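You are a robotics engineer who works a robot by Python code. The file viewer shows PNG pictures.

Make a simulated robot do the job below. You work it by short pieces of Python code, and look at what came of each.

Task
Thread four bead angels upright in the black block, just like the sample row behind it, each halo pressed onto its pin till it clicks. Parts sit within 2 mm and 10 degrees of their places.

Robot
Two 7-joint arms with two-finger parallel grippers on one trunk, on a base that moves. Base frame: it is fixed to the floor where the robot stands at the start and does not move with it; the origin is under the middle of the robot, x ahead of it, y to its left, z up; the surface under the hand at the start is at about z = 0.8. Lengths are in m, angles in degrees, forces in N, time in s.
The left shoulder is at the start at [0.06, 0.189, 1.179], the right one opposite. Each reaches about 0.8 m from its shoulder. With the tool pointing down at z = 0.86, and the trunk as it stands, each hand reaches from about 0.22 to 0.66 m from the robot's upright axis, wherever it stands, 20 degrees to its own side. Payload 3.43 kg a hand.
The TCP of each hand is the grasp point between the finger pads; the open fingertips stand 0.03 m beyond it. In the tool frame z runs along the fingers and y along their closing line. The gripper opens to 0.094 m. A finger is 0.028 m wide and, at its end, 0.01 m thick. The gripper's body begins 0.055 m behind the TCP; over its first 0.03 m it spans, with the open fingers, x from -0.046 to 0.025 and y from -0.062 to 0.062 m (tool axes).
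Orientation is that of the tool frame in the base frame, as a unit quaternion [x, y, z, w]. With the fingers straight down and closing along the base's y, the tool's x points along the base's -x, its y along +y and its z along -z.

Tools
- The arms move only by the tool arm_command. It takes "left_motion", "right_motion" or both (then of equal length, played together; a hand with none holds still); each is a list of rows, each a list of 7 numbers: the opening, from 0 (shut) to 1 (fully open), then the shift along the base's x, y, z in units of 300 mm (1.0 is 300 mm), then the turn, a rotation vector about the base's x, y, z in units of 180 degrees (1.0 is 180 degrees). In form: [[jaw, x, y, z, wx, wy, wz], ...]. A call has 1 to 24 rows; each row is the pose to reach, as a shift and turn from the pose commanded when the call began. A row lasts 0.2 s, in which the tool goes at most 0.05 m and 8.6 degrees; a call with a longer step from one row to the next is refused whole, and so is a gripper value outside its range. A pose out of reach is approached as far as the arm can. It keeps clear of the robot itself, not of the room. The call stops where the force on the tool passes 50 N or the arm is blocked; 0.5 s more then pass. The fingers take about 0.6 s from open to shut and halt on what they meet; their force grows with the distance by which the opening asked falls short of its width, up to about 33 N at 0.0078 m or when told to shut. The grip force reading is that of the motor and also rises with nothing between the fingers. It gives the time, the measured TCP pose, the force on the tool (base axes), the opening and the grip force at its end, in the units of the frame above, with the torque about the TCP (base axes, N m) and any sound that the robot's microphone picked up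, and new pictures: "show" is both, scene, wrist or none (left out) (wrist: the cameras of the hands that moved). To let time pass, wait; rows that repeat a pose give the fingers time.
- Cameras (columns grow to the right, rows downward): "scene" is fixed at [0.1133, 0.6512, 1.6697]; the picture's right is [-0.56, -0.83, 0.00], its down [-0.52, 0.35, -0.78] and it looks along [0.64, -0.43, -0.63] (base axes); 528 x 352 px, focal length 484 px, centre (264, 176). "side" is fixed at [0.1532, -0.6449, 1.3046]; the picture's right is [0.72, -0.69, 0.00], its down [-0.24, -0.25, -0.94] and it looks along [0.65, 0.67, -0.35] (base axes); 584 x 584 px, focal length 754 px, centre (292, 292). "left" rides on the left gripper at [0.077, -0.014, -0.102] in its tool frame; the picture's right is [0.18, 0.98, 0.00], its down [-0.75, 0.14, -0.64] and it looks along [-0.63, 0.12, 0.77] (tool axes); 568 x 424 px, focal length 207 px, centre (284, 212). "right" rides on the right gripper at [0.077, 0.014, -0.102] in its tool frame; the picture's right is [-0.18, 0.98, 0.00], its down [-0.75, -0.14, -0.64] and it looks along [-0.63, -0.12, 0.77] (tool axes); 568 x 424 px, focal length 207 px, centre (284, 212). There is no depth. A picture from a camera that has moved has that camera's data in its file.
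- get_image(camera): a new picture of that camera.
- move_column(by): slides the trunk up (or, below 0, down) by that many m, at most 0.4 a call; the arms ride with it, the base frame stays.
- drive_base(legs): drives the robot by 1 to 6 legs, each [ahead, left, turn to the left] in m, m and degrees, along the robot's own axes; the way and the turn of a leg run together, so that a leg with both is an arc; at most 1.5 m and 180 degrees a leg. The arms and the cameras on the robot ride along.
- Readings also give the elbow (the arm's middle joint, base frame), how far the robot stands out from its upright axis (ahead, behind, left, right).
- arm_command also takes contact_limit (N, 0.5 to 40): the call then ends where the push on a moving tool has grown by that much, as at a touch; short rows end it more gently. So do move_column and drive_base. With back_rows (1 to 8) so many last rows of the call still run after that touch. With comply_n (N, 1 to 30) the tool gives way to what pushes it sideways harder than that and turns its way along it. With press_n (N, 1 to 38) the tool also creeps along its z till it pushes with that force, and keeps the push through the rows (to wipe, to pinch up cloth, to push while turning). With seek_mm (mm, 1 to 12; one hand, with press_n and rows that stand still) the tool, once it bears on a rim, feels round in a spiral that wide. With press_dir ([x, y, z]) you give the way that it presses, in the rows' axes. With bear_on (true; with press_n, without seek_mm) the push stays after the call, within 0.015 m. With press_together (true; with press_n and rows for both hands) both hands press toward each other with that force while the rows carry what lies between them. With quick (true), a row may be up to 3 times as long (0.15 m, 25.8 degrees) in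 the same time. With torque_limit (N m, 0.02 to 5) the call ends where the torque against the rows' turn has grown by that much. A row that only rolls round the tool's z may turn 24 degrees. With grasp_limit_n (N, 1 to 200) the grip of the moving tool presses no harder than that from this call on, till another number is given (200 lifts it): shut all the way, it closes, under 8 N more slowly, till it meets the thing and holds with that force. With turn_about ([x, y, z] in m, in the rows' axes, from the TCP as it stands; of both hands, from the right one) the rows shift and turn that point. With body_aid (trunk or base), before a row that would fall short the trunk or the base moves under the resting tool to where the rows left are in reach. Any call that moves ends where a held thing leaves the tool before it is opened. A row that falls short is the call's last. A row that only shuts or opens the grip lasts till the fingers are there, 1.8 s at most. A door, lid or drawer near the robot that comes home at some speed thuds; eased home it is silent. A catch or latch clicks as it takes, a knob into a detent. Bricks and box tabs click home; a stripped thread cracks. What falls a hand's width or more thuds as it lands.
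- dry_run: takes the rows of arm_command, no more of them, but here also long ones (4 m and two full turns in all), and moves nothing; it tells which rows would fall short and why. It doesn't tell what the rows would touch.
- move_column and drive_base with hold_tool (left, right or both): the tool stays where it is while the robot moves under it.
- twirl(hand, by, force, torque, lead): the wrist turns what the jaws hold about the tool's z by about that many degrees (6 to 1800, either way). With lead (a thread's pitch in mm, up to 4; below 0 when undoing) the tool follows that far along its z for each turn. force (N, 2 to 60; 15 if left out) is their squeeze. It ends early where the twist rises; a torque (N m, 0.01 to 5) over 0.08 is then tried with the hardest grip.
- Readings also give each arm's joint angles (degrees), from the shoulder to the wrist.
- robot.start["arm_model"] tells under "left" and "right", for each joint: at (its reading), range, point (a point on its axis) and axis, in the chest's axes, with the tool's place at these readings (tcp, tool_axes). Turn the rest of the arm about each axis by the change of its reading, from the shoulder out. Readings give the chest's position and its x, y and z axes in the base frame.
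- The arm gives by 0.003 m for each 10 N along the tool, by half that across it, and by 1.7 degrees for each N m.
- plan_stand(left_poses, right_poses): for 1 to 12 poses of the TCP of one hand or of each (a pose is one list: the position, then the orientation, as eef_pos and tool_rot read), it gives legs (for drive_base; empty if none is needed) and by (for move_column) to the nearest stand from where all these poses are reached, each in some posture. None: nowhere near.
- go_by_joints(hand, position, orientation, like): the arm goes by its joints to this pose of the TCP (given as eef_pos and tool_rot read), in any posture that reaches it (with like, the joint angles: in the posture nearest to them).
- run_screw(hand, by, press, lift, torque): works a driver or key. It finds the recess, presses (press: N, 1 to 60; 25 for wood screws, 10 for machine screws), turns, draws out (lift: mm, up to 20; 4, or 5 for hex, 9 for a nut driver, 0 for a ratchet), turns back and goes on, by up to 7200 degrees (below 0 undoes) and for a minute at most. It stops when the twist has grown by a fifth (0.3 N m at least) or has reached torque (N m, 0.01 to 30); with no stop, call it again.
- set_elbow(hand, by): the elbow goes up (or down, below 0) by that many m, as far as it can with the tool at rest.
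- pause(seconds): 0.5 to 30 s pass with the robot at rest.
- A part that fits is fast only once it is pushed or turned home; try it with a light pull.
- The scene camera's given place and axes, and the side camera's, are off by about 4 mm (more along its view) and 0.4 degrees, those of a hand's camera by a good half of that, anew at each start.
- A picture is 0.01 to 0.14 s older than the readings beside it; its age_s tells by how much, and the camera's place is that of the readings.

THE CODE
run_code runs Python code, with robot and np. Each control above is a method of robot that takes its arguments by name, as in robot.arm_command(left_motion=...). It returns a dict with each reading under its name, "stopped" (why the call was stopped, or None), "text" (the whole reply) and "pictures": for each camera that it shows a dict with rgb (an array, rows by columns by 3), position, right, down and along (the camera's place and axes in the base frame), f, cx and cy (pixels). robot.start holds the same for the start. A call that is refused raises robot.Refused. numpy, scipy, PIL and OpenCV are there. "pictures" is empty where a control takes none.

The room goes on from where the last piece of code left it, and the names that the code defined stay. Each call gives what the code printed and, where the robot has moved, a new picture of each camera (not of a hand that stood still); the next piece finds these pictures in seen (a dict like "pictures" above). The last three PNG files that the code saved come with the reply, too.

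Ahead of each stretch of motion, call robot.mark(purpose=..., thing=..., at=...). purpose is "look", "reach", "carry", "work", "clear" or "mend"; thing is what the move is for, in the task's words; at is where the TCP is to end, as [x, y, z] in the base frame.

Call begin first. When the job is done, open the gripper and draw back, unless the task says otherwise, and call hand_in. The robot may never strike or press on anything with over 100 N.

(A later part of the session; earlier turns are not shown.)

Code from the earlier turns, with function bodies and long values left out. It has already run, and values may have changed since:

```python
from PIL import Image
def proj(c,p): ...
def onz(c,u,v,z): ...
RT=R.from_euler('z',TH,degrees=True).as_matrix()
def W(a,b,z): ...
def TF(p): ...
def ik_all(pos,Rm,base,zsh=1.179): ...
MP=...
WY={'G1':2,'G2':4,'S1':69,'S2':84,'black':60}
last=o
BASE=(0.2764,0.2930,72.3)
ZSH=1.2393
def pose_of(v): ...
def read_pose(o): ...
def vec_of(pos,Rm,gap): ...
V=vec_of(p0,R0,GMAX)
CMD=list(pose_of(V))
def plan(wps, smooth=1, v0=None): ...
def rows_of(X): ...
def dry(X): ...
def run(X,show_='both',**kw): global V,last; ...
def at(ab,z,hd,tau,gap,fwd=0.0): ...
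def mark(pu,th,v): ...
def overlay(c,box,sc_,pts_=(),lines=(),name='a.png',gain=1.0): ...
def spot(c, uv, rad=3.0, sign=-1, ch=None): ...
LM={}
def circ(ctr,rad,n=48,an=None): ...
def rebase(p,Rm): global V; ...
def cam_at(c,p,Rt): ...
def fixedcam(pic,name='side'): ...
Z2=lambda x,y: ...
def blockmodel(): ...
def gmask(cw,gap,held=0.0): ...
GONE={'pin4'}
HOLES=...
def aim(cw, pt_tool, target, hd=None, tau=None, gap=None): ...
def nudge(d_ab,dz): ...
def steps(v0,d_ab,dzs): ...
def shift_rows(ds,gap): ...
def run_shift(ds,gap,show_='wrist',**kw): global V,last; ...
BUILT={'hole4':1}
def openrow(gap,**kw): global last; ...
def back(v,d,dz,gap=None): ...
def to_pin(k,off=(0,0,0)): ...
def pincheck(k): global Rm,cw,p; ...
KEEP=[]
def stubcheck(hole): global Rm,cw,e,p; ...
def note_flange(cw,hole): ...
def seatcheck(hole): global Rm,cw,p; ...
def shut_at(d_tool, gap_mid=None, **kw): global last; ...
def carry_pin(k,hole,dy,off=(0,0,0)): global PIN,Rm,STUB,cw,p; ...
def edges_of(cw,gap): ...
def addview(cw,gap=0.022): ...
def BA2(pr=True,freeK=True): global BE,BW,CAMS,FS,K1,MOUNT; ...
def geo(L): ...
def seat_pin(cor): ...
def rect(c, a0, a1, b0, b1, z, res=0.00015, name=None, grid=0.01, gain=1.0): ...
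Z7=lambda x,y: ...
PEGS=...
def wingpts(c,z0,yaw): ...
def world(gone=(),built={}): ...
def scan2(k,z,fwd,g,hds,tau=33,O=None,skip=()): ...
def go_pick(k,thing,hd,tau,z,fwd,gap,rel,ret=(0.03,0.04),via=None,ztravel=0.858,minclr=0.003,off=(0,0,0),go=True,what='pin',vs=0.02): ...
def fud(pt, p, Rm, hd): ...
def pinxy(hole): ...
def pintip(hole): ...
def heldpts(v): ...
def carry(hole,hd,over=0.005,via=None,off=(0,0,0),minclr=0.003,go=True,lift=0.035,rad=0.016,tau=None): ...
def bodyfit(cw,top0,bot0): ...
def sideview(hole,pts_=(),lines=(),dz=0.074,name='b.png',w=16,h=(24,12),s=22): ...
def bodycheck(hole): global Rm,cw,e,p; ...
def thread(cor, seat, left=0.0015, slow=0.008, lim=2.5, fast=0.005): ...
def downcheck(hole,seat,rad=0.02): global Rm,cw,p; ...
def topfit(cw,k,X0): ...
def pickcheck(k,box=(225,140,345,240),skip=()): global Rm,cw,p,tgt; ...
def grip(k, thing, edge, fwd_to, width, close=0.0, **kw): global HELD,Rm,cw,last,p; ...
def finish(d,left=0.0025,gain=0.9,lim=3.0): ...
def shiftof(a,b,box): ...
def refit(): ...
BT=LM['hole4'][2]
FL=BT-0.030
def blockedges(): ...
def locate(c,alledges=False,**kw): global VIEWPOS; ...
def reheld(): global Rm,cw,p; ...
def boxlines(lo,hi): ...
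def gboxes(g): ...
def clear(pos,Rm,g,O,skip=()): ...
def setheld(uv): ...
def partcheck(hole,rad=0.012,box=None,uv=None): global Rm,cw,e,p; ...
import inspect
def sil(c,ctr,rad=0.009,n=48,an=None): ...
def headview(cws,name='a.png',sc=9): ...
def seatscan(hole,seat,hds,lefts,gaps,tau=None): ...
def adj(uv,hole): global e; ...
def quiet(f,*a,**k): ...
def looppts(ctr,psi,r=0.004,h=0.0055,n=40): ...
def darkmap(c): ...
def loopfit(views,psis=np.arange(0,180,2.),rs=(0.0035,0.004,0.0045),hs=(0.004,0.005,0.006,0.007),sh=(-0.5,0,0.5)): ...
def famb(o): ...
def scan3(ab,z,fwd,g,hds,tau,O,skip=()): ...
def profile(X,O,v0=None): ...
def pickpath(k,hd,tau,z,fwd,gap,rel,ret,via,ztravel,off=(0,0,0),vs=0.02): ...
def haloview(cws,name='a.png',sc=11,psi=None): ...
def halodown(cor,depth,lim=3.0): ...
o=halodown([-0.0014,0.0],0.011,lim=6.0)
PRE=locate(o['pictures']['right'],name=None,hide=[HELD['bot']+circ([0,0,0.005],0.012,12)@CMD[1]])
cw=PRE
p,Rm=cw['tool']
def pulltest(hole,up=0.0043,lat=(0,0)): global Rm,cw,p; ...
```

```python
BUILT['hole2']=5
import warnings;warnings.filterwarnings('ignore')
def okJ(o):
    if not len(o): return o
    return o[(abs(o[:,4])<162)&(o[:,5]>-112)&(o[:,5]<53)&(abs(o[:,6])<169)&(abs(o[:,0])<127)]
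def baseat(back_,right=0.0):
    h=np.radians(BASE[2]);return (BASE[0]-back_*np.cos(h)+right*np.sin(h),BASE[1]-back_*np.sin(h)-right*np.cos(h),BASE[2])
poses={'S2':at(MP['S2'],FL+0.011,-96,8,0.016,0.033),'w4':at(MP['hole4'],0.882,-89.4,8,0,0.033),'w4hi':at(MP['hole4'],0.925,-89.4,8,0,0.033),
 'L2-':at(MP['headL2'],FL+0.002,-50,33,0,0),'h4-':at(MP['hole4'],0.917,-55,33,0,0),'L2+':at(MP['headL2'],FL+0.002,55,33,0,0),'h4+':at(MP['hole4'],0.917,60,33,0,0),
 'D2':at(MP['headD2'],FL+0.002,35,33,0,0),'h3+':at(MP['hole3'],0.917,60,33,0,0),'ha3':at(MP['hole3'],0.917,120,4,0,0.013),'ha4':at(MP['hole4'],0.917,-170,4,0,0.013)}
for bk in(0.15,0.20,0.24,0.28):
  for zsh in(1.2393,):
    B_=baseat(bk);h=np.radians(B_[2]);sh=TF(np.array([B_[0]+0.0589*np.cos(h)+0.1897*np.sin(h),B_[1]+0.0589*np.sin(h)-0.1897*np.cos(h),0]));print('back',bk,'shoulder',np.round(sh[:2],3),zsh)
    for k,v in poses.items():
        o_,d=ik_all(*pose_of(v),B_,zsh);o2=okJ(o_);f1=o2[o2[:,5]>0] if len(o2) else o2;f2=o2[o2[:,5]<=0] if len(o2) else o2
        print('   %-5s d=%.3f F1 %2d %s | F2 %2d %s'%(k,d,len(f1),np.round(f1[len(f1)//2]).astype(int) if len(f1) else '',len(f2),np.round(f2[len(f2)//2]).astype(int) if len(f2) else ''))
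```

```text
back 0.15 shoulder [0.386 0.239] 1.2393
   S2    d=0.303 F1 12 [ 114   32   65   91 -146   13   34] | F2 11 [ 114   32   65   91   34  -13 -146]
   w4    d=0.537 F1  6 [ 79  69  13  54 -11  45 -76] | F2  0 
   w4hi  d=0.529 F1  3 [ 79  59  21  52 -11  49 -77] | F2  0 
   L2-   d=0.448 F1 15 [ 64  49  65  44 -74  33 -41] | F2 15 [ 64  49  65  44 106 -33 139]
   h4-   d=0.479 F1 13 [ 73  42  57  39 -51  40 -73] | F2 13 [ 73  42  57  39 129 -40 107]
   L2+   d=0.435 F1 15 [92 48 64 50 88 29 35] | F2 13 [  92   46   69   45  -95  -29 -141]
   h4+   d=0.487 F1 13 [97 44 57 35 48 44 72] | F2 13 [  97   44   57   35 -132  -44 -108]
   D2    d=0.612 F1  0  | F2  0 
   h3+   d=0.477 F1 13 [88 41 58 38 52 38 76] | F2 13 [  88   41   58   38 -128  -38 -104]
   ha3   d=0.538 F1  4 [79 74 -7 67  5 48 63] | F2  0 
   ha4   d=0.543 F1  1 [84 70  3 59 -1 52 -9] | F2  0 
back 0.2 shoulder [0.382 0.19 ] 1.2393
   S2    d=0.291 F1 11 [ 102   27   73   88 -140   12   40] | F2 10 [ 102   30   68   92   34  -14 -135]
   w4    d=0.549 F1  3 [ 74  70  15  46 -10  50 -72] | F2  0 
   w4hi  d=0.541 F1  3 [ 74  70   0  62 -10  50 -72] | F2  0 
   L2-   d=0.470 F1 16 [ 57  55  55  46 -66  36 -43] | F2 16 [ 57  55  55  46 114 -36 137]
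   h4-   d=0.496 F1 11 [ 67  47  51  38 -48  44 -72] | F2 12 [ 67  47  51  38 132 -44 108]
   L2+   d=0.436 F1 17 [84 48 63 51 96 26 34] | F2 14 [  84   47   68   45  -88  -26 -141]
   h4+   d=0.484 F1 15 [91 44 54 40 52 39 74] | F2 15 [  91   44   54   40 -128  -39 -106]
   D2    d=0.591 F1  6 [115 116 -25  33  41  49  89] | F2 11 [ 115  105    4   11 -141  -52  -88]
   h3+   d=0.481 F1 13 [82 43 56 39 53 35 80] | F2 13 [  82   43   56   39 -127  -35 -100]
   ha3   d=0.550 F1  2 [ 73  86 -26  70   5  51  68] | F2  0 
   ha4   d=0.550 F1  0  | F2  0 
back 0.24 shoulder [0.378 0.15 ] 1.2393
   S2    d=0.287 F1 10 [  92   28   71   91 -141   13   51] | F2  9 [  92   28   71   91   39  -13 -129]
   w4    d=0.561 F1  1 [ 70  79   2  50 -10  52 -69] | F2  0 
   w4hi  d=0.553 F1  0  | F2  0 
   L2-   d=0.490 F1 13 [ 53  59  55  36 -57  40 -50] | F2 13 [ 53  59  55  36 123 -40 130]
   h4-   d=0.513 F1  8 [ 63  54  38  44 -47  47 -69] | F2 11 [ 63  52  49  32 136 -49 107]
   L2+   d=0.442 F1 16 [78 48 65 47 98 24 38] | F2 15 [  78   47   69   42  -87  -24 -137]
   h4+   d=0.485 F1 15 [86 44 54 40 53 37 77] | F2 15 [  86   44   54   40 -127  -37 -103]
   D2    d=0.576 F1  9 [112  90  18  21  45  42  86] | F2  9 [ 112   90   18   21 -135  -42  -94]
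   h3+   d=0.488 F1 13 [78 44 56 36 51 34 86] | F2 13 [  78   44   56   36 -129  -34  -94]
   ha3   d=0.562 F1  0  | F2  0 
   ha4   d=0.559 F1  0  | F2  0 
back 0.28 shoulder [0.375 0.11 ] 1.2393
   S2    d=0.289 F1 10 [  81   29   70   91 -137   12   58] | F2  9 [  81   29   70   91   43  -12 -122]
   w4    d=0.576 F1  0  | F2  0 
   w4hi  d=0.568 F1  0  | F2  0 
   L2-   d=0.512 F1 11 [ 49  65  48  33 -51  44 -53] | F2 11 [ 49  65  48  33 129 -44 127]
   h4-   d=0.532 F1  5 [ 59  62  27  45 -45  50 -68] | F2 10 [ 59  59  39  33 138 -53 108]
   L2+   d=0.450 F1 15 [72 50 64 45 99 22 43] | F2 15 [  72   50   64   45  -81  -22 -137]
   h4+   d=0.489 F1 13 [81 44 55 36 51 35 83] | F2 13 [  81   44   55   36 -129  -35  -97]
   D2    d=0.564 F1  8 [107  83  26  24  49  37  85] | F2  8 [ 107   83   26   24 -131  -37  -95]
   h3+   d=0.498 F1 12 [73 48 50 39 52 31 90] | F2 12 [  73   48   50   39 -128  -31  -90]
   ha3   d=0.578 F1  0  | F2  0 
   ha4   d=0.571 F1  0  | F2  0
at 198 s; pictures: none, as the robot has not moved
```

```python
print(MP['headD2'],MP['S2'],PEGS)
def scanB(name,ab,z,fwd,g,hds,tau,O,B_,skip=(),zsh=1.2393):
    for hd in hds:
        v=at(ab,z,hd,tau,g,fwd);pos,Rm_=pose_of(v);o_,d=ik_all(pos,Rm_,B_,zsh);o2=okJ(o_);f1=o2[o2[:,5]>0] if len(o2) else o2
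        c=min((clear(pos+[0,0,dz],Rm_,g,O,tuple(skip)) for dz in (0,0.005,0.01,0.02,0.04,0.07)),key=lambda x:x[0])
        print('  %-6s lean %d hd %d: F1 %d d=%.3f clr %.1f %s'%(name,tau,hd,len(f1),d,c[0]*1000,c[1]),np.round(f1[len(f1)//2]).astype(int) if len(f1) else '')
B_=baseat(0.22)
O=world(GONE,BUILT)
scanB('S2',MP['S2'],FL+0.011,0.033,0.016,[-96],8,O,B_,('S2',))
scanB('w4',MP['hole4'],0.882,0.033,0.014,[90.6],8,O,B_);scanB('w4hi',MP['hole4'],0.925,0.033,0.014,[90.6],8,O,B_)
Bt={**BUILT,'hole4':3};O=world(GONE|{'S2'},Bt)
scanB('L2',MP['headL2'],FL+0.002,0.0015,0.030,[40,50,60,70],33,O,B_,('headL2',))
scanB('h4',MP['hole4'],BT+0.0476+0.006,0.0015,0.026,[55,60,65,70,80],33,O,B_)
scanB('D2',MP['headD2'],FL+0.002,0.0015,0.028,[25,30,35,40,45,50],33,O,B_,('headD2',))
scanB('D2',MP['headD2'],FL+0.002,0.000,0.028,[25,30,35,40,45,50],40,O,B_,('headD2',))
Bt={**BUILT,'hole4':4};O=world(GONE|{'S2','headL2'},Bt)
scanB('h3',MP['hole3'],BT+0.0476+0.006,0.0015,0.026,[55,60,65,70,80],33,O,B_)
Bt={**BUILT,'hole4':4,'hole3':4};O=world(GONE|{'S2','headL2','headD2'},Bt)
scanB('halo2',MP['halo2'],FL+0.003,0.009,0.033,[110,120,130,140,150,160],15,O,B_,('halo2',))
scanB('halo3',MP['halo3'],FL+0.003,0.009,0.033,[15,25,35,45],15,O,B_,('halo3',))
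for h_ in('hole3','hole4'): scanB(h_,MP[h_],BT+0.069,0.009,0.033,[40,60,80,100],15,O,B_)
```

```text
[ 0.94630541 -0.0196802 ] [0.586 0.072] [array([0.8214, 0.114 ]), array([0.8214, 0.254 ]), array([0.8214, 0.324 ]), array([0.8214, 0.394 ]), array([0.7411, 0.104 ]), array([0.7411, 0.179 ]), array([0.7411, 0.329 ]), array([0.7411, 0.404 ]), array([0.744, 0.052]), array([0.695, 0.052]), array([0.646, 0.051]), array([0.611, 0.079])]
  S2     lean 8 hd -96: F1 10 d=0.288 clr 7.7 pegs [  97   29   70   91 -144   13   48]
  w4     lean 8 hd 90: F1 5 d=0.542 clr 7.3 Ahole4 [83 65 25 42 11 48 85]
  w4hi   lean 8 hd 90: F1 5 d=0.534 clr 23.0 Ahole4 [83 62 15 55 11 48 85]
  L2     lean 33 hd 40: F1 16 d=0.420 clr 7.5 pegs [ 78  49  58  61 133  24  16]
  L2     lean 33 hd 50: F1 15 d=0.431 clr 9.6 pegs [ 80  46  66  49 105  24  33]
  L2     lean 33 hd 60: F1 17 d=0.445 clr 11.3 pegs [82 50 62 48 89 27 39]
  L2     lean 33 hd 70: F1 16 d=0.461 clr 13.6 pegs [84 54 56 48 76 32 42]
  h4     lean 33 hd 55: F1 15 d=0.483 clr 3.4 Ahole4 [88 47 54 41 58 33 74]
  h4     lean 33 hd 60: F1 14 d=0.491 clr 4.2 Ahole4 [88 51 48 43 56 36 70]
  h4     lean 33 hd 65: F1 14 d=0.500 clr 4.9 Ahole4 [89 53 47 40 53 40 70]
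  h4     lean 33 hd 70: F1 13 d=0.510 clr 5.7 Ahole4 [89 55 45 38 49 44 69]
  h4     lean 33 hd 80: F1 5 d=0.529 clr 7.9 Ahole4 [90 64 28 46 46 49 62]
  D2     lean 33 hd 25: F1 9 d=0.566 clr 1.6 samp3 [112  85  23  26  49  35  89]
  D2     lean 33 hd 30: F1 7 d=0.574 clr 2.6 rim [113  89  21  20  45  41  89]
  D2     lean 33 hd 35: F1 8 d=0.582 clr 2.1 rim [114  95  12  21  44  45  87]
  D2     lean 33 hd 40: F1 5 d=0.591 clr 1.2 rim [114 116 -24  32  41  51  86]
  D2     lean 33 hd 45: F1 0 d=0.600 clr 0.9 rim 
  D2     lean 33 hd 50: F1 0 d=0.609 clr 0.2 rim 
  D2     lean 40 hd 25: F1 10 d=0.561 clr 1.6 samp3 [115  84  24  29  66  35  72]
  D2     lean 40 hd 30: F1 9 d=0.570 clr 3.5 rim [115  88  22  24  59  40  75]
  D2     lean 40 hd 35: F1 7 d=0.580 clr 2.8 rim [116  95  18  15  53  47  78]
  D2     lean 40 hd 40: F1 4 d=0.590 clr 1.7 rim [116 106  -5  27  52  51  75]
  D2     lean 40 hd 45: F1 0 d=0.601 clr 1.5 rim 
  D2     lean 40 hd 50: F1 0 d=0.612 clr 0.3 rim 
  h3     lean 33 hd 55: F1 15 d=0.484 clr 3.4 Ahole3 [79 48 54 41 60 28 79]
  h3     lean 33 hd 60: F1 14 d=0.492 clr 4.2 Ahole3 [80 51 48 43 59 31 75]
  h3     lean 33 hd 65: F1 14 d=0.500 clr 4.9 Ahole3 [81 53 47 40 55 36 75]
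  h3     lean 33 hd 70: F1 13 d=0.509 clr 5.7 Ahole3 [81 55 46 37 51 40 74]
  h3     lean 33 hd 80: F1 8 d=0.527 clr 7.9 Ahole3 [82 62 36 39 47 47 69]
  halo2  lean 15 hd 110: F1 14 d=0.402 clr -4.6 black [82 42 59 67 42 22 33]
  halo2  lean 15 hd 120: F1 14 d=0.410 clr -2.8 black [81 43 59 64 34 25 31]
  halo2  lean 15 hd 130: F1 15 d=0.417 clr 0.2 black [80 41 65 56 26 29 31]
  halo2  lean 15 hd 140: F1 15 d=0.423 clr 0.8 black [79 41 66 53 20 32 27]
  halo2  lean 15 hd 150: F1 17 d=0.429 clr 4.4 black [78 44 62 54 16 33 22]
  halo2  lean 15 hd 160: F1 15 d=0.434 clr 8.5 black [77 43 65 50 12 36 17]
  halo3  lean 15 hd 15: F1 13 d=0.379 clr 6.3 pegs [ 94  38  63  71 134   8  23]
  halo3  lean 15 hd 25: F1 14 d=0.383 clr 10.4 pegs [ 95  40  60  72 117  10  29]
  halo3  lean 15 hd 35: F1 14 d=0.389 clr 13.1 pegs [96 40 62 68 92 11 42]
  halo3  lean 15 hd 45: F1 15 d=0.395 clr 11.0 pegs [98 42 57 70 82 13 42]
  hole3  lean 15 hd 40: F1 13 d=0.506 clr 8.3 Ahole3 [ 73  49  46  39  13  33 143]
  hole3  lean 15 hd 60: F1 11 d=0.518 clr 12.8 Ahole3 [ 74  52  47  31  17  41 118]
  hole3  lean 15 hd 80: F1 7 d=0.534 clr 13.1 Ahole3 [75 59 33 37 20 47 96]
  hole3  lean 15 hd 100: F1 1 d=0.553 clr 13.1 Ahole3 [76 72  9 49 19 52 77]
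  hole4  lean 15 hd 40: F1 14 d=0.497 clr 8.3 Ahole4 [ 80  47  47  42  16  33 132]
  hole4  lean 15 hd 60: F1 12 d=0.510 clr 12.8 Ahole4 [ 82  50  47  35  19  41 109]
  hole4  lean 15 hd 80: F1 7 d=0.528 clr 13.1 Ahole4 [83 58 33 41 20 47 88]
  hole4  lean 15 hd 100: F1 1 d=0.547 clr 13.1 Ahole4 [83 71  9 52 19 52 70]
at 198 s; pictures: none, as the robot has not moved
```

```python
rebase(p,Rm)
mark('work','halo',nudge(np.array([0.0,0.0]),-0.002))
o=run_shift([[0,0,-0.0012],[0,0,-0.0021]],0.0,show_='none')
V[2]=BT+0.0657+0.0045;CMD[:]=pose_of(V)
v0=V.copy();v0[5]=0.034;r1=back(v0,0,0.038);t1=np.array([0.80,0.37,0.952,-100,8,0.024])
X=plan([(r1,0.025),(t1,0.04)],v0=v0);profile(X,world(GONE,BUILT),v0)
mark('clear','halo',t1);openrow(0.034);o=run(X,show_='wrist')
```

```text
t 199.0 V [   0.9114    0.3905    0.9026 -121.0033    4.0512    0.    ] F [-0.5, 1.0, 1.2] M [0.04, 0.0, 0.0] gap 0.0196 33.6 J [84.9, 72.6, -7.0, 73.4, -5.1, 43.2, -55.0]
6:Ahole2 7:Ahole2 13:Ahole2 22:Ahole2 35:Ahole2 62:Ahole2 80:Ahole2
open: gap 0.0346 [0.5, -0.2, 0.1] None []
t 201.6 V [ 8.00e-01  3.70e-01  9.52e-01 -1.00e+02  8.00e+00  2.40e-02] res [ 2.1  -2.64  1.14  0.14 -0.2  -0.1 ] F [0.0, 0.3, -0.1] gap 0.0244 0.2 J [85.5, 48.3, 1.7, 105.9, -17.6, 26.4, -64.4] chest z 1.2391
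at 202 s; pictures: scene, right, side
```

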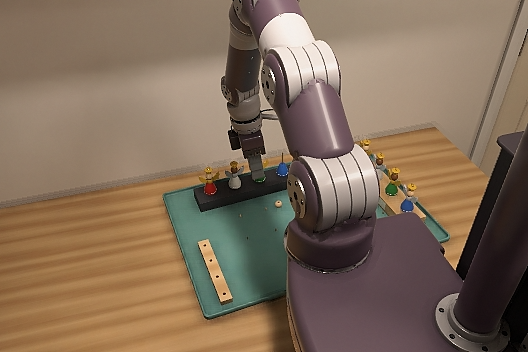

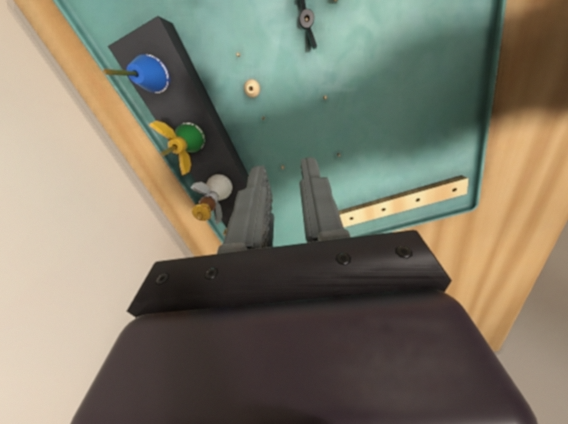

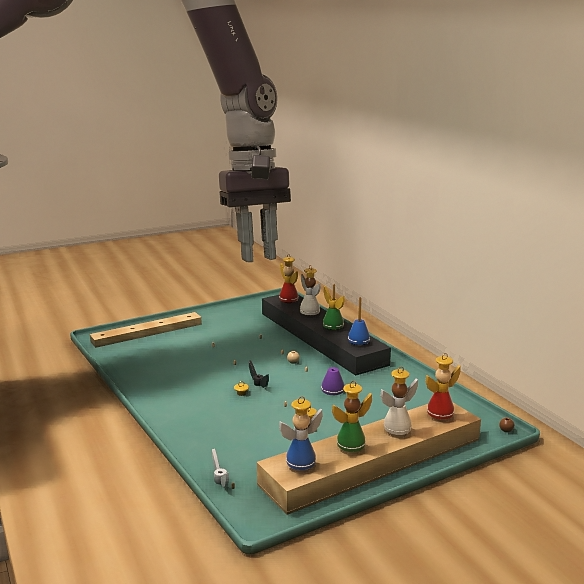

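```python
SIDEA=seen['side'];SCENEA=seen['scene']
cwA=locate(seen['right'],name=None);KEEP.append(cwA)
pt=W(0.78,0.141,0.952)
robot.mark(purpose='reach',thing='silver wings',at=np.round(pose_of(np.array([0.78,0.141,0.952,-100,8,0.024]))[0],4).tolist())
o=robot.drive_base(legs=[[-0.23,0.0,0.0]]);last=o
print(o['text'])
```

```text
located: vs readings [-0.2  0.5 -0.9] [-0.11 -0.14 -0.24] vs cmd [ 1.33 -0.01 -0.06] [ 0.08 -0.33 -0.36]
   [('headL2', [0.2, -0.2]), ('black', [-0.0, 0.7])] edges [(11, 0.01), (16, 0.03)]
clock: 203.4
left_eef_pos: [-0.1453, 0.4912, 1.1617]
left_tool_rot: [-0.59, 0.807, -0.001, -0.002]
left_contact_force: [0.3, 1.0, -0.2]
left_moment: [0.0, -0.01, -0.02]
left_finger_gap: 0.0943
left_finger_force: 0.0
left_joint angles: [50.2, 16.9, 4.5, 111.7, 0.0, 46.9, -50.2]
left_elbow: [-0.0286, 0.3028, 1.5279]
right_eef_pos: [0.7905, -0.0431, 0.984]
right_tool_rot: [-0.551, 0.832, -0.038, -0.058]
right_contact_force: [-0.1, -0.1, 1.1]
right_moment: [0.02, 0.01, 0.0]
right_finger_gap: 0.0244
right_finger_force: 0.1
right_joint angles: [85.5, 48.4, 1.7, 105.8, -17.6, 26.5, -64.3]
right_elbow: [0.6635, 0.0136, 1.42]
trunk travel left (down, up): [-0.812, 0.178]
robot x, y, heading: [0.2069, 0.076, 72.3]
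stands out: [0.346, 0.247, 0.525, 0.645]
chest position: [0.2083, 0.0743, 1.2389]
chest axes: [[0.3035, 0.9528, -0.0025], [-0.9528, 0.3035, 0.0006], [0.0013, 0.0022, 1.0]]
stops so far: 1
at 203 s; pictures: scene, right, left, side
```

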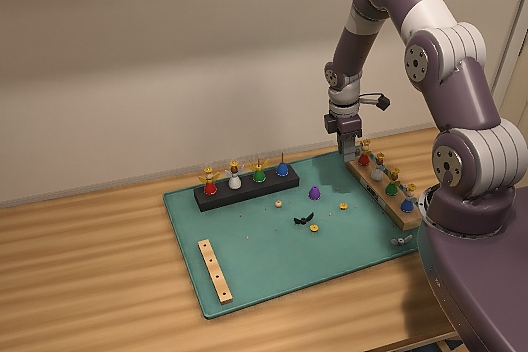

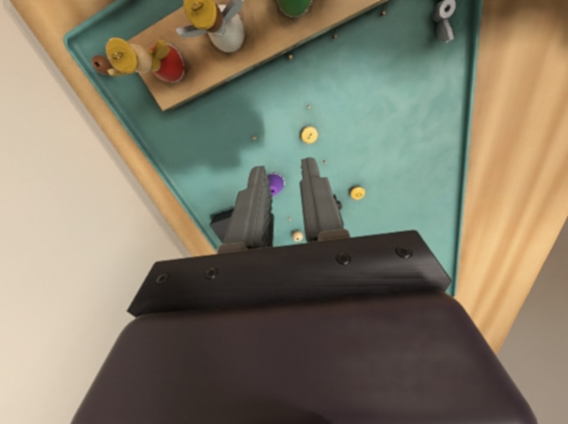

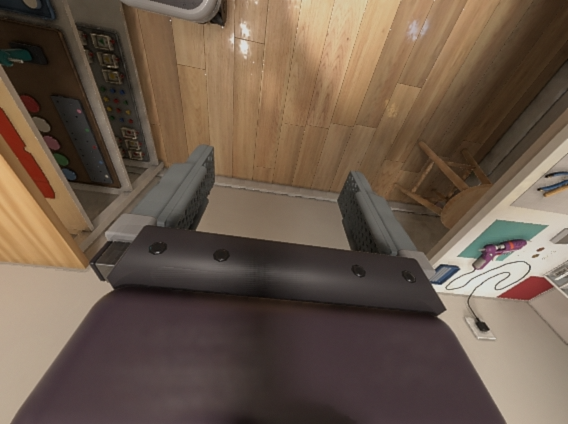

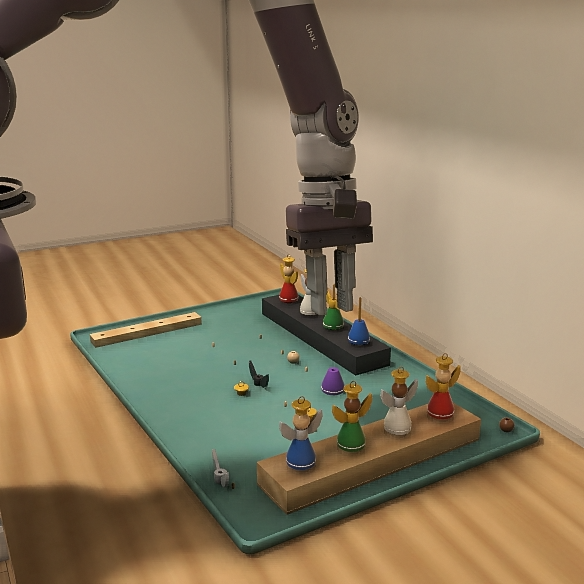

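```python
BASE=(0.2072,0.0750,72.3)
p,Rm=read_pose(last);rebase(p,Rm)
cw=locate(seen['right'],name='c.png',box=(0,0,568,300),sc_=2);p,Rm=cw['tool'];rebase(p,Rm);print(V);CWB=cw
cs=fixedcam(SIDEA)
ims_=[]
for k,z in(('S2',0.8151),('headD2',FL+0.0085)):
    X=W(*MP[k],z)
    for c_ in(cw,cs):
        u,v=proj(c_,X).astype(int);v=max(v,25)
        L_=[proj(c_,circ(X,0.0075))] if k=='S2' else [sil(c_,X)]
        ims_.append(overlay(c_,(u-25,v-25,u+25,v+25),10,pts_=[proj(c_,X)],lines=L_,name=None,gain=1.3))
Image.fromarray(np.vstack([np.hstack(ims_[:2]),np.hstack(ims_[2:])])).save('a.png')
```

```text
located: vs readings [-0.  -1.5  0.7] [-0.05 -0.04  0.01] vs cmd [-0.99  0.13  0.41] [-0.01 -0.11  0.03]
   [('halo2', [0.0, -0.0]), ('halo3', [0.0, -0.0])] edges [(3, 0.04)]
[ 7.81361339e-01  1.41438973e-01  9.52765524e-01 -1.00244091e+02
  7.94306996e+00  2.40000000e-02]
at 203 s; pictures: c.png, a.png
```

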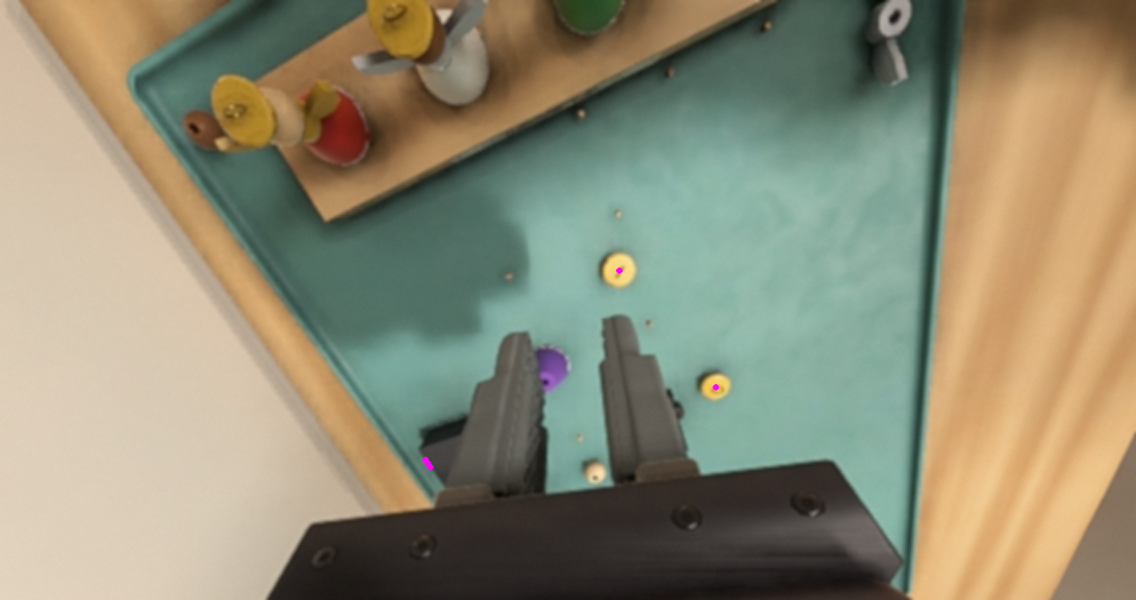

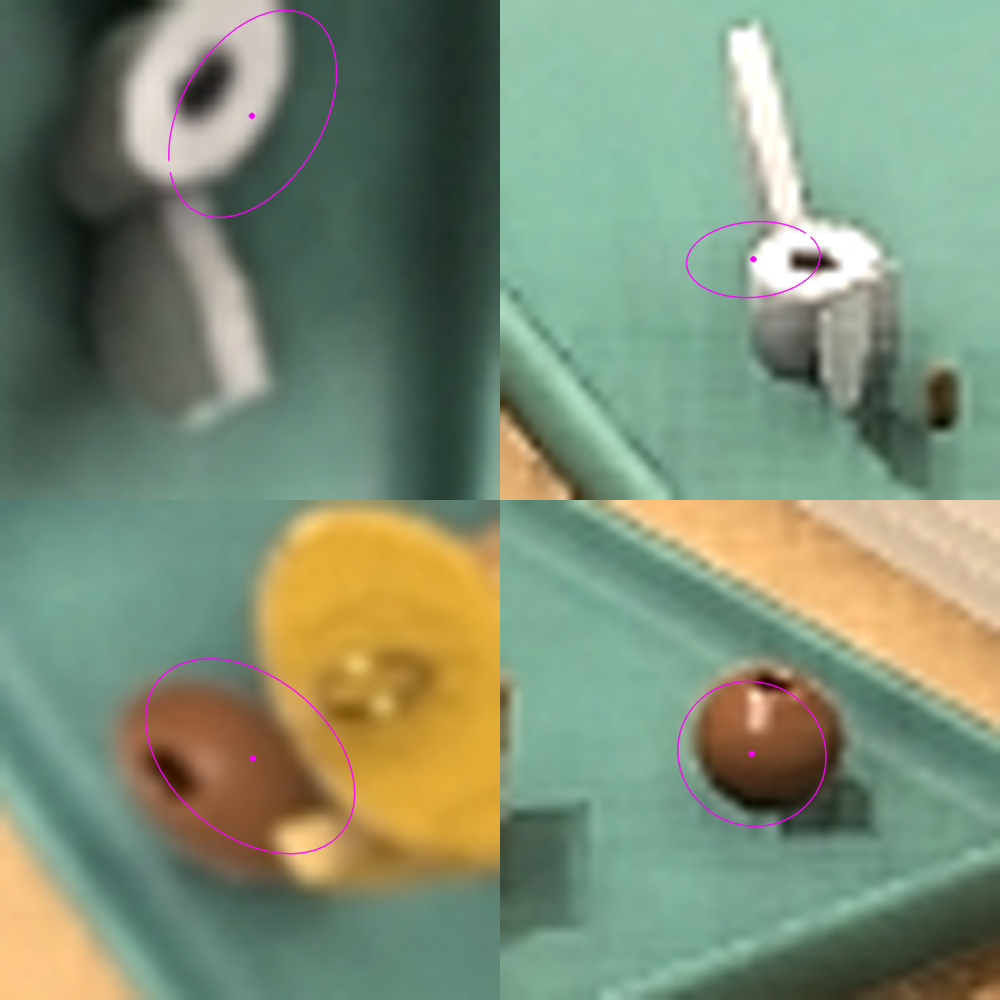

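```python
def px(c_,X,xy,w=25,sc=10):
    u,v=proj(c_,X).astype(int);v=max(v,25);return np.array([u-w+xy[0]/sc,v-w+xy[1]/sc])
XS=W(*MP['S2'],0.8151);XD=W(*MP['headD2'],FL+0.0085)
uS=spot(cw,px(cw,XS,(205,85)),3.5);uS2=px(cs,XS,(314,261))
uD=spot(cw,px(cw,XD,(170,272)),3.0);uD2=px(cs,XD,(271,181))
a1=onz(cw,*uS,0.8151);a2=onz(cs,*uS2,0.8151);print('S2',TF(a1),TF(a2))
b1=onz(cw,*uD,0.8201);b2=onz(cs,*uD2,0.8201);b3=onz(cs,*px(cs,XD,(269,238)),FL+0.0085);print('D2',TF(b1),TF(b2),TF(b3))
# wing yaw from the tips
t1=onz(cw,*px(cw,XS,(247,395)),FL+0.028);t2=onz(cs,*px(cs,XS,(244,30)),FL+0.028)
for t_,c_ in((t1,a1),(t2,a2)):
    d=TF(t_-c_);print('tip',np.round(d*1000,1),np.degrees(np.arctan2(d[1],d[0])))
A=rect(cw,0.84,1.01,-0.08,0.07,FL+0.0085,res=0.00025,gain=1.3);B2=rect(cs,0.84,1.01,-0.08,0.07,FL+0.0085,res=0.00025,gain=1.1)
Image.fromarray(np.hstack([A,B2])).save('a.png')
A=rect(cw,0.54,0.68,-0.03,0.12,FL+0.0085,res=0.00025,gain=1.3);B2=rect(cs,0.54,0.68,-0.03,0.12,FL+0.0085,res=0.00025,gain=1.1)
Image.fromarray(np.hstack([A,B2])).save('b.png')
```

```text
S2 [0.59039659 0.06809657 0.8151    ] [0.59172307 0.06819061 0.8151    ]
D2 [ 0.95023517 -0.01914876  0.8201    ] [ 0.95012514 -0.01809432  0.8201    ] [ 0.9510415  -0.01800775  0.81157225]
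tip [ 4.8 25.6 16. ] 79.45638258149141
tip [ 3.3 24.2 16. ] 82.1225987896561
at 203 s; pictures: a.png, b.png
```

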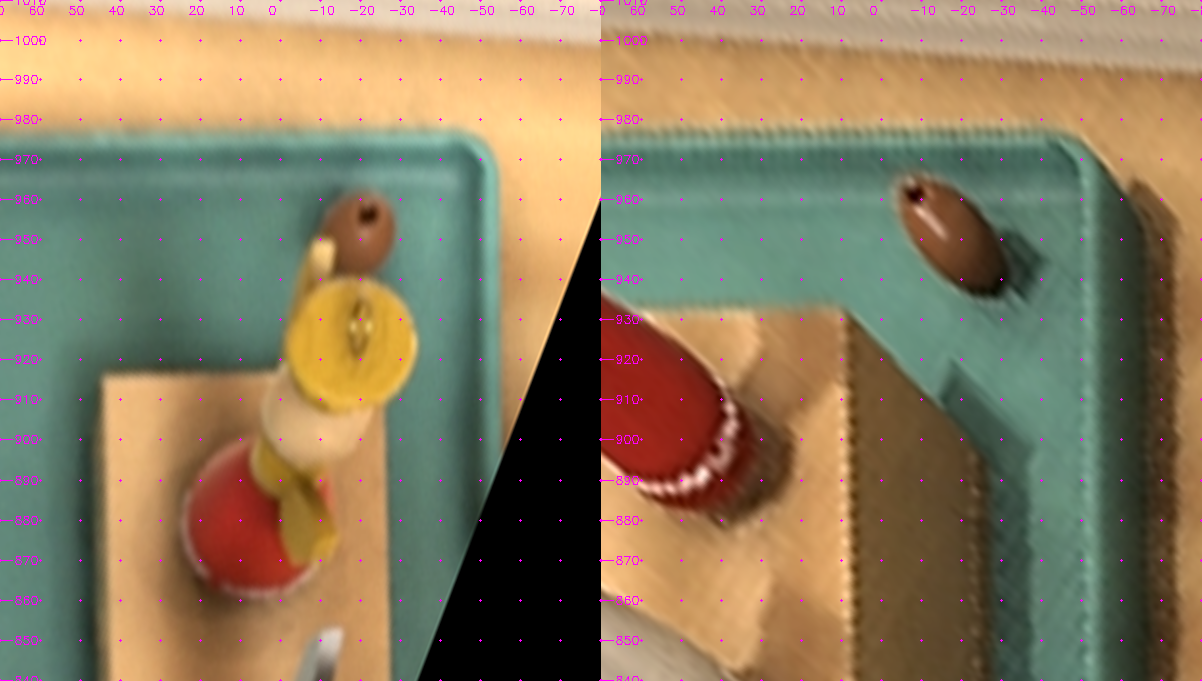

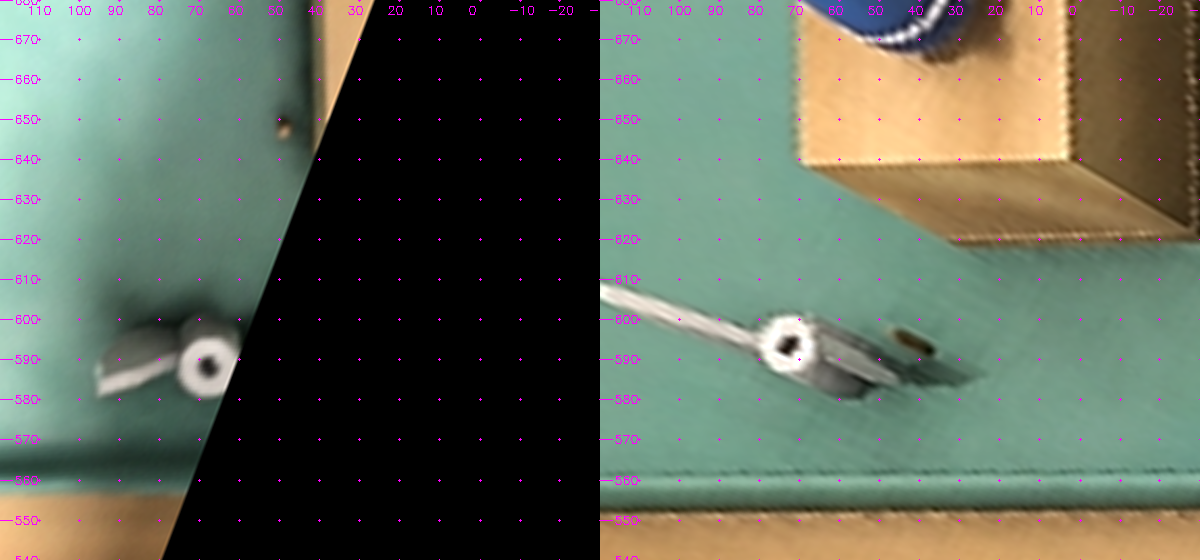

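```python
print(HOLES)
MP['S2']=np.array([0.5909,0.0681]);LM['S2']=W(*MP['S2'],0.8151);WY['S2']=81
MP['headD2']=np.array([0.9503,-0.0187]);LM['headD2']=W(*MP['headD2'],0.8201)
PEGS[-1]=np.array([0.597,0.049])
g1=at(MP['S2'],FL+0.033,-99,8,0.016,0.033)
mid=np.array([0.625,0.112,0.895,-99,8,0.016])
X=plan([(mid,0.045),(back(g1,0,0.028),0.03),(back(g1,0,0.004),0.02),(g1,0.003)]);profile(X,world(GONE,BUILT));dry(X)
```

```text
['hole1', 'hole2', 'hole3', 'hole4', 'white', 'red', 'green', 'blue', 'purple', 'G2', 'S1', 'S2', 'headL1', 'headL2', 'headD1', 'headD2', 'black', 'G1']
97:samp2 91:samp1 77:samp1 69:samp0 61:samp0 42:S2 24:S2 13:S2 9:S2 8:S2
dry: every row is in reach
at 203 s; pictures: scene, side
```

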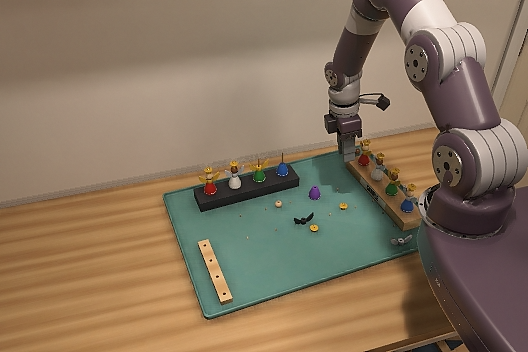

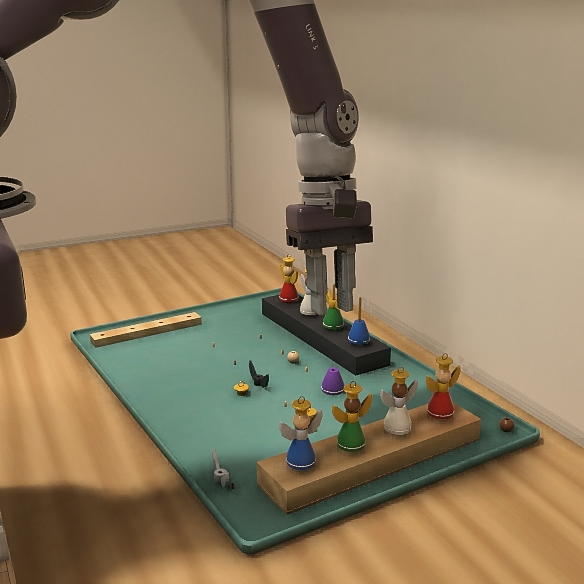

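```python
KEEP.append(CWB)
mark('reach','silver wings',g1);o=run(X,show_='wrist')
```

```text
t 206.5 V [ 5.961e-01  1.007e-01  8.361e-01 -9.900e+01  8.000e+00  1.600e-02] res [ 1.04 -2.93 -1.73  0.08 -0.06 -0.18] F [-0.5, -0.3, -0.1] gap 0.0164 0.1 J [96.1, 10.9, 86.8, 80.9, -83.9, 7.9, -8.1] chest z 1.2387
at 207 s; pictures: scene, right, side
```

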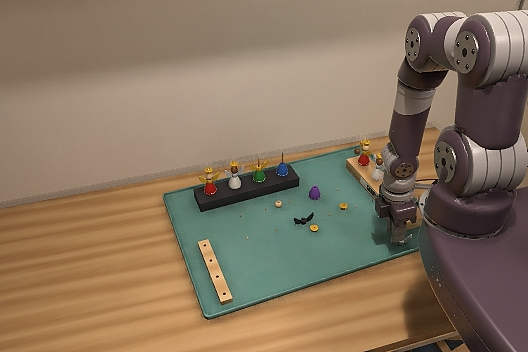

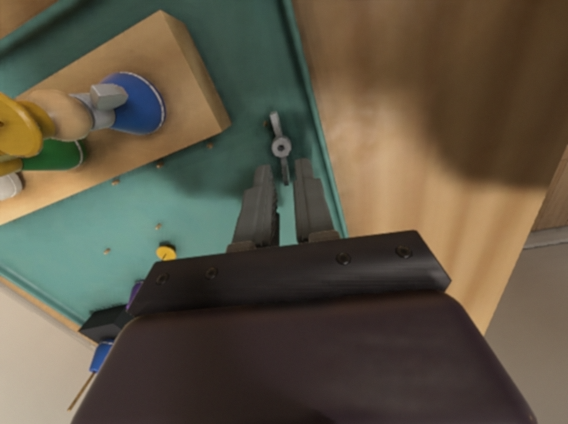

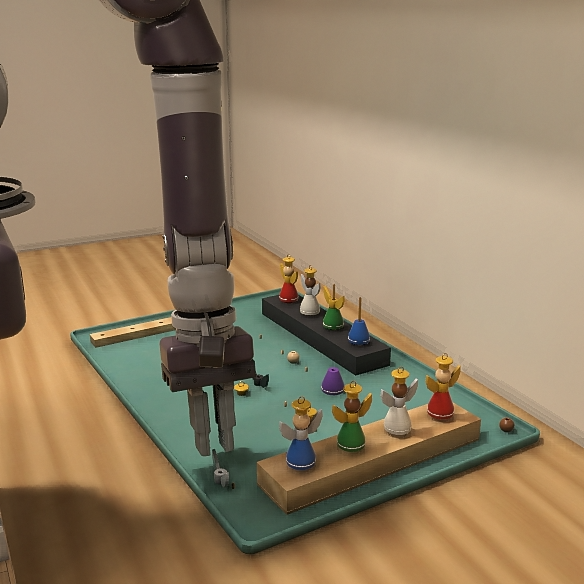

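```python
pickcheck('S2',box=(240,100,335,215))
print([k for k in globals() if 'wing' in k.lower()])
```

```text
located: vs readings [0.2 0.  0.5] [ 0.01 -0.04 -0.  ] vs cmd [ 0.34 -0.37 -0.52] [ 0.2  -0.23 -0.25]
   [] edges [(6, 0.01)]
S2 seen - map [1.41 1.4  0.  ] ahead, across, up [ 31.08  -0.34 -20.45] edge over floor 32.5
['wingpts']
at 207 s; pictures: a.png
```

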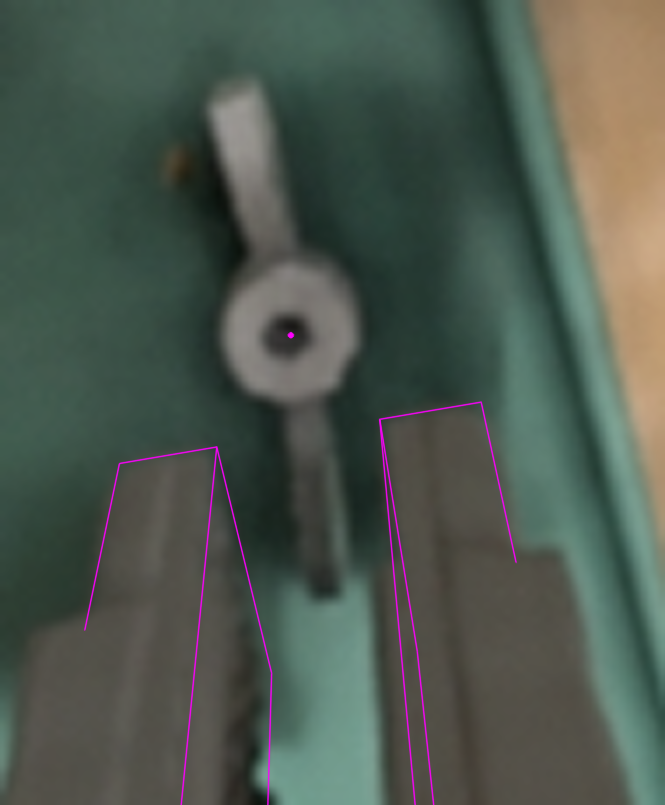

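```python
t1=onz(cw,240+235/7,100+92/7,FL+0.027);t2=onz(cw,240+324/7,100+590/7,FL+0.027);d=TF(t1-t2)
print('yaw',np.degrees(np.arctan2(d[1],d[0])),'len',np.linalg.norm(d),'hand',vec_of(p,Rm,0)[3],fud(t2,p,Rm,V[3])*1000,fud(t1,p,Rm,V[3])*1000)
```

```text
yaw -99.83937243686526 len 0.05137869666447028 hand -99.25094762691892 [ 6.54367771 -0.68244383 -5.47900156] [57.9168611  -0.15479962 -5.47900156]
at 207 s; pictures: none, as the robot has not moved
```

```python
grip('S2','silver wings',0.0108,0.0333,0.006)
overlay(cw,(250,110,330,200),9,pts_=[HELD['uv']],lines=[proj(cw,circ(p+Rm@HELD['top'],0.0075))],name='a.png',gain=1.3)
```

```text
shut: gap 0.0026 force 32.9 [-0.6, 1.3, 1.5] None
located: vs readings [0.3 0.  0.9] [ 0.05 -0.08 -0.02] vs cmd [-0.39 -0.46  1.41] [-0.05 -0.01  0.03]
   [] edges [(6, 0.0)]
held: top px [281.   152.89] moved [-0.64 -0.06  0.  ] ahead, across, up [32.94  0.26 -0.18] edge over floor 12.2
at 208 s; pictures: scene, right, side, a.png
```

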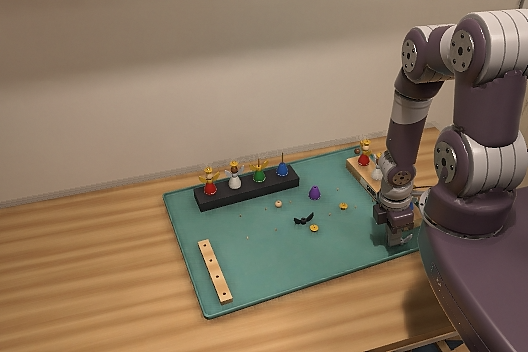

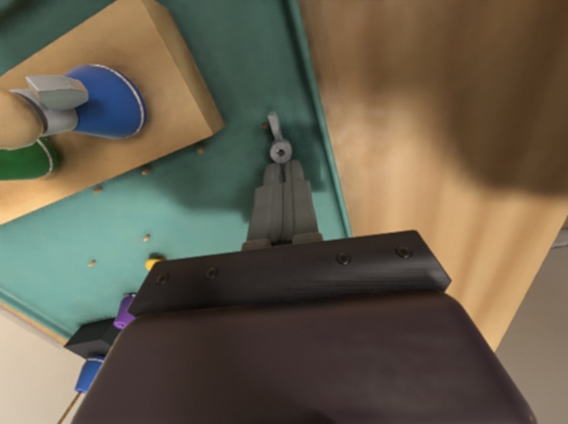

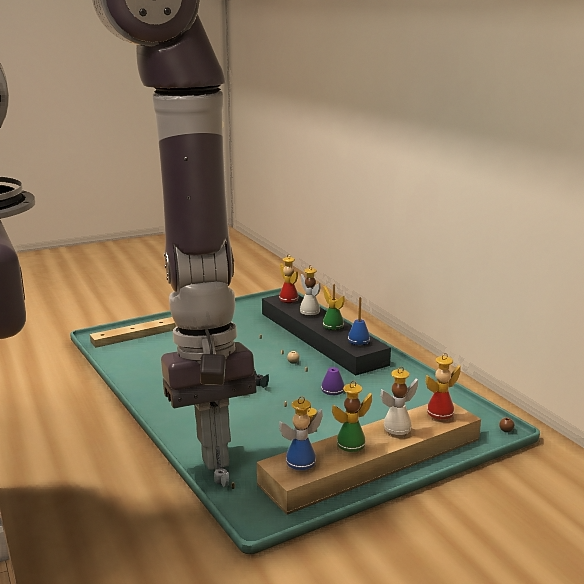

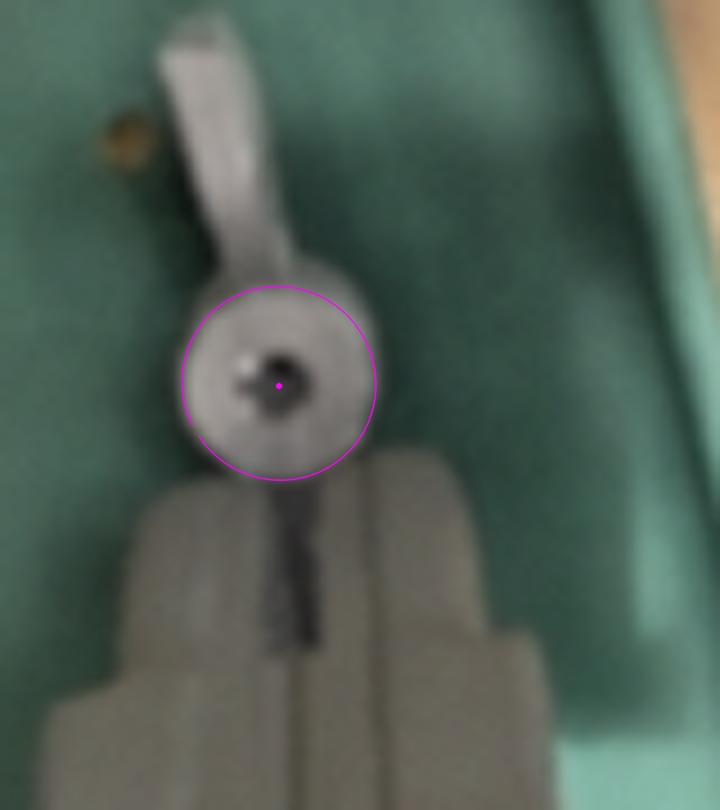

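```python
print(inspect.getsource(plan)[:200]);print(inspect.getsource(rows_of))
t1=aim(cw,HELD['bot'],pintip('hole4')+[0,0,0.005],-269.4+0.6,V[4]);print(t1)
pre=t1.copy();pre[:3]+=[-0.035,-0.012,0.012];pre[3]=-255
via1=np.array([0.655,0.135,0.895,-125,8,0]);via2=np.array([0.77,0.175,0.93,-195,8,0])
X=plan([(back(V,0,0.006),0.006),(back(V,0,0.04),0.03),(via1,0.045),(via2,0.045),(pre,0.045),(back(t1,0,0.005),0.022),(t1,0.0035)])
O=world(GONE,BUILT);profile(X,O);print(len(X))
def heldclear(X,O,pts):
    out=[]
    for v in X:
        p_,R_=pose_of(v);P=p_+pts@R_.T;b=(1,None)
        for k,q in O.items():
            if np.linalg.norm(q.mean(0)[:2]-P.mean(0)[:2])>0.35: continue
            d=cKDTree(q).query(P)[0].min()
            if d<b[0]:b=(d,k)
        out.append('%.0f:%s'%(b[0]*1000,b[1]))
    print(' '.join(out))
from scipy.spatial import cKDTree
wp=(wingpts(TF(p+Rm@HELD['bot'])[:2],FL,80.2)@RT.T-p)@Rm
heldclear(X,O,wp[::3])
for v in X[::2]:
    o_,d=ik_all(*pose_of(v),BASE,ZSH);o2=okJ(o_);f1=o2[o2[:,5]>0];print(np.round(v[:4],3),len(f1),np.round(f1[len(f1)//2]).astype(int))
```

```text
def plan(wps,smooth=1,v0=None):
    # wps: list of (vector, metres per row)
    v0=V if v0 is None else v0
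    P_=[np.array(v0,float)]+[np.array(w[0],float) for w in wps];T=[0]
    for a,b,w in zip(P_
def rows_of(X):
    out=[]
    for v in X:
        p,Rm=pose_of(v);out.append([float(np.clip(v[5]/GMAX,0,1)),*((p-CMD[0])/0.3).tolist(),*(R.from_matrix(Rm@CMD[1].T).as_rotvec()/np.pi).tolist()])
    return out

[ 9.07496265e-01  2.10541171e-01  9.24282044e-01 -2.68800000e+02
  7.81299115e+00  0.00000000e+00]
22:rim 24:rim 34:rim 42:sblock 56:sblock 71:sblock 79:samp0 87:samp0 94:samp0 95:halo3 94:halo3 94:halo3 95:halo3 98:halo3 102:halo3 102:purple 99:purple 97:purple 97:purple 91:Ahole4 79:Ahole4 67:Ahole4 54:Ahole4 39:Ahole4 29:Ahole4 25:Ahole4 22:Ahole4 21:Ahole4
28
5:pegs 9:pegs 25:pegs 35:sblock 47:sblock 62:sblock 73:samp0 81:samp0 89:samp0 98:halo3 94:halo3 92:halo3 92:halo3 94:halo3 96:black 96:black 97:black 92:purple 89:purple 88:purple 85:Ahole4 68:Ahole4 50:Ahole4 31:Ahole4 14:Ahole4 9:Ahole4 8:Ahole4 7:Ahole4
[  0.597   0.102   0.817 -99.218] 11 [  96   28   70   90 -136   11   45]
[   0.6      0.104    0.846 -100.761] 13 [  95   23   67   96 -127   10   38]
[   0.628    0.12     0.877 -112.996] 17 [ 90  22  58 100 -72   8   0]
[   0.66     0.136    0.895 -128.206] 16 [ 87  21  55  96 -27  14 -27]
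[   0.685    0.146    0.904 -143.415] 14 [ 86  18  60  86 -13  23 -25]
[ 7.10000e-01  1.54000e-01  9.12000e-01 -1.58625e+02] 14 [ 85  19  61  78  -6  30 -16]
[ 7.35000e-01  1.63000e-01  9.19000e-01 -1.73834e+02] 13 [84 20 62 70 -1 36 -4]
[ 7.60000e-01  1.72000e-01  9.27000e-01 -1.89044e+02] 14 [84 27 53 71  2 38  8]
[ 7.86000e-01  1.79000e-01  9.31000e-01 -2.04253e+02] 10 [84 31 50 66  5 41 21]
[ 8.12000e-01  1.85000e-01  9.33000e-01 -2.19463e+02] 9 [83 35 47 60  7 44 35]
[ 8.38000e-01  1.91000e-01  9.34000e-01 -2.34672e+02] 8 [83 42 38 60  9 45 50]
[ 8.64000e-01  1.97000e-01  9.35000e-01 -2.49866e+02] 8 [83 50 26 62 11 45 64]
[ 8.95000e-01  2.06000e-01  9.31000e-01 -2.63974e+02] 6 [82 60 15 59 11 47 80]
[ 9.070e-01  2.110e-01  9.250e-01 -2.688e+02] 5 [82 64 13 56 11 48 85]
at 208 s; pictures: none, as the robot has not moved
```

```python
t1=aim(cw,HELD['bot'],pintip('hole4')+[0,0,0.005],-269.4,V[4])
pre=t1.copy();pre[:3]+=[-0.035,-0.012,0.012];pre[3]=-255
X=plan([(back(V,0,0.006),0.006),(back(V,0,0.04),0.03),(via1,0.045),(via2,0.045),(pre,0.045),(back(t1,0,0.005),0.022),(t1,0.0035)])
mark('carry','silver wings',t1)
n0=max(len(X)-24,0)
if n0: run(X[:n0],show_='none')
if not last['stopped']: o=run(X[n0:],show_='wrist')
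```

```text
t 209.7 V [   0.6115    0.1104    0.864  -105.7728    7.8605    0.    ] res [ 2.   -3.81 -1.85  0.17  0.19  0.33] F [0.1, 0.0, 0.2] gap 0.0026 33.4 J [93.4, 15.7, 70.9, 92.5, -74.5, 8.0, -8.5] chest z 1.2392
t 215.3 V [ 9.072e-01  2.105e-01  9.243e-01 -2.694e+02  7.813e+00  0.000e+00] res [ 1.31 -0.34 -1.81  0.1  -0.08  0.38] F [-0.6, -0.2, -0.3] gap 0.0026 33.2 J [81.6, 69.5, -1.0, 65.2, 11.0, 46.3, 84.8] chest z 1.2389
at 215 s; pictures: scene, right, side
```

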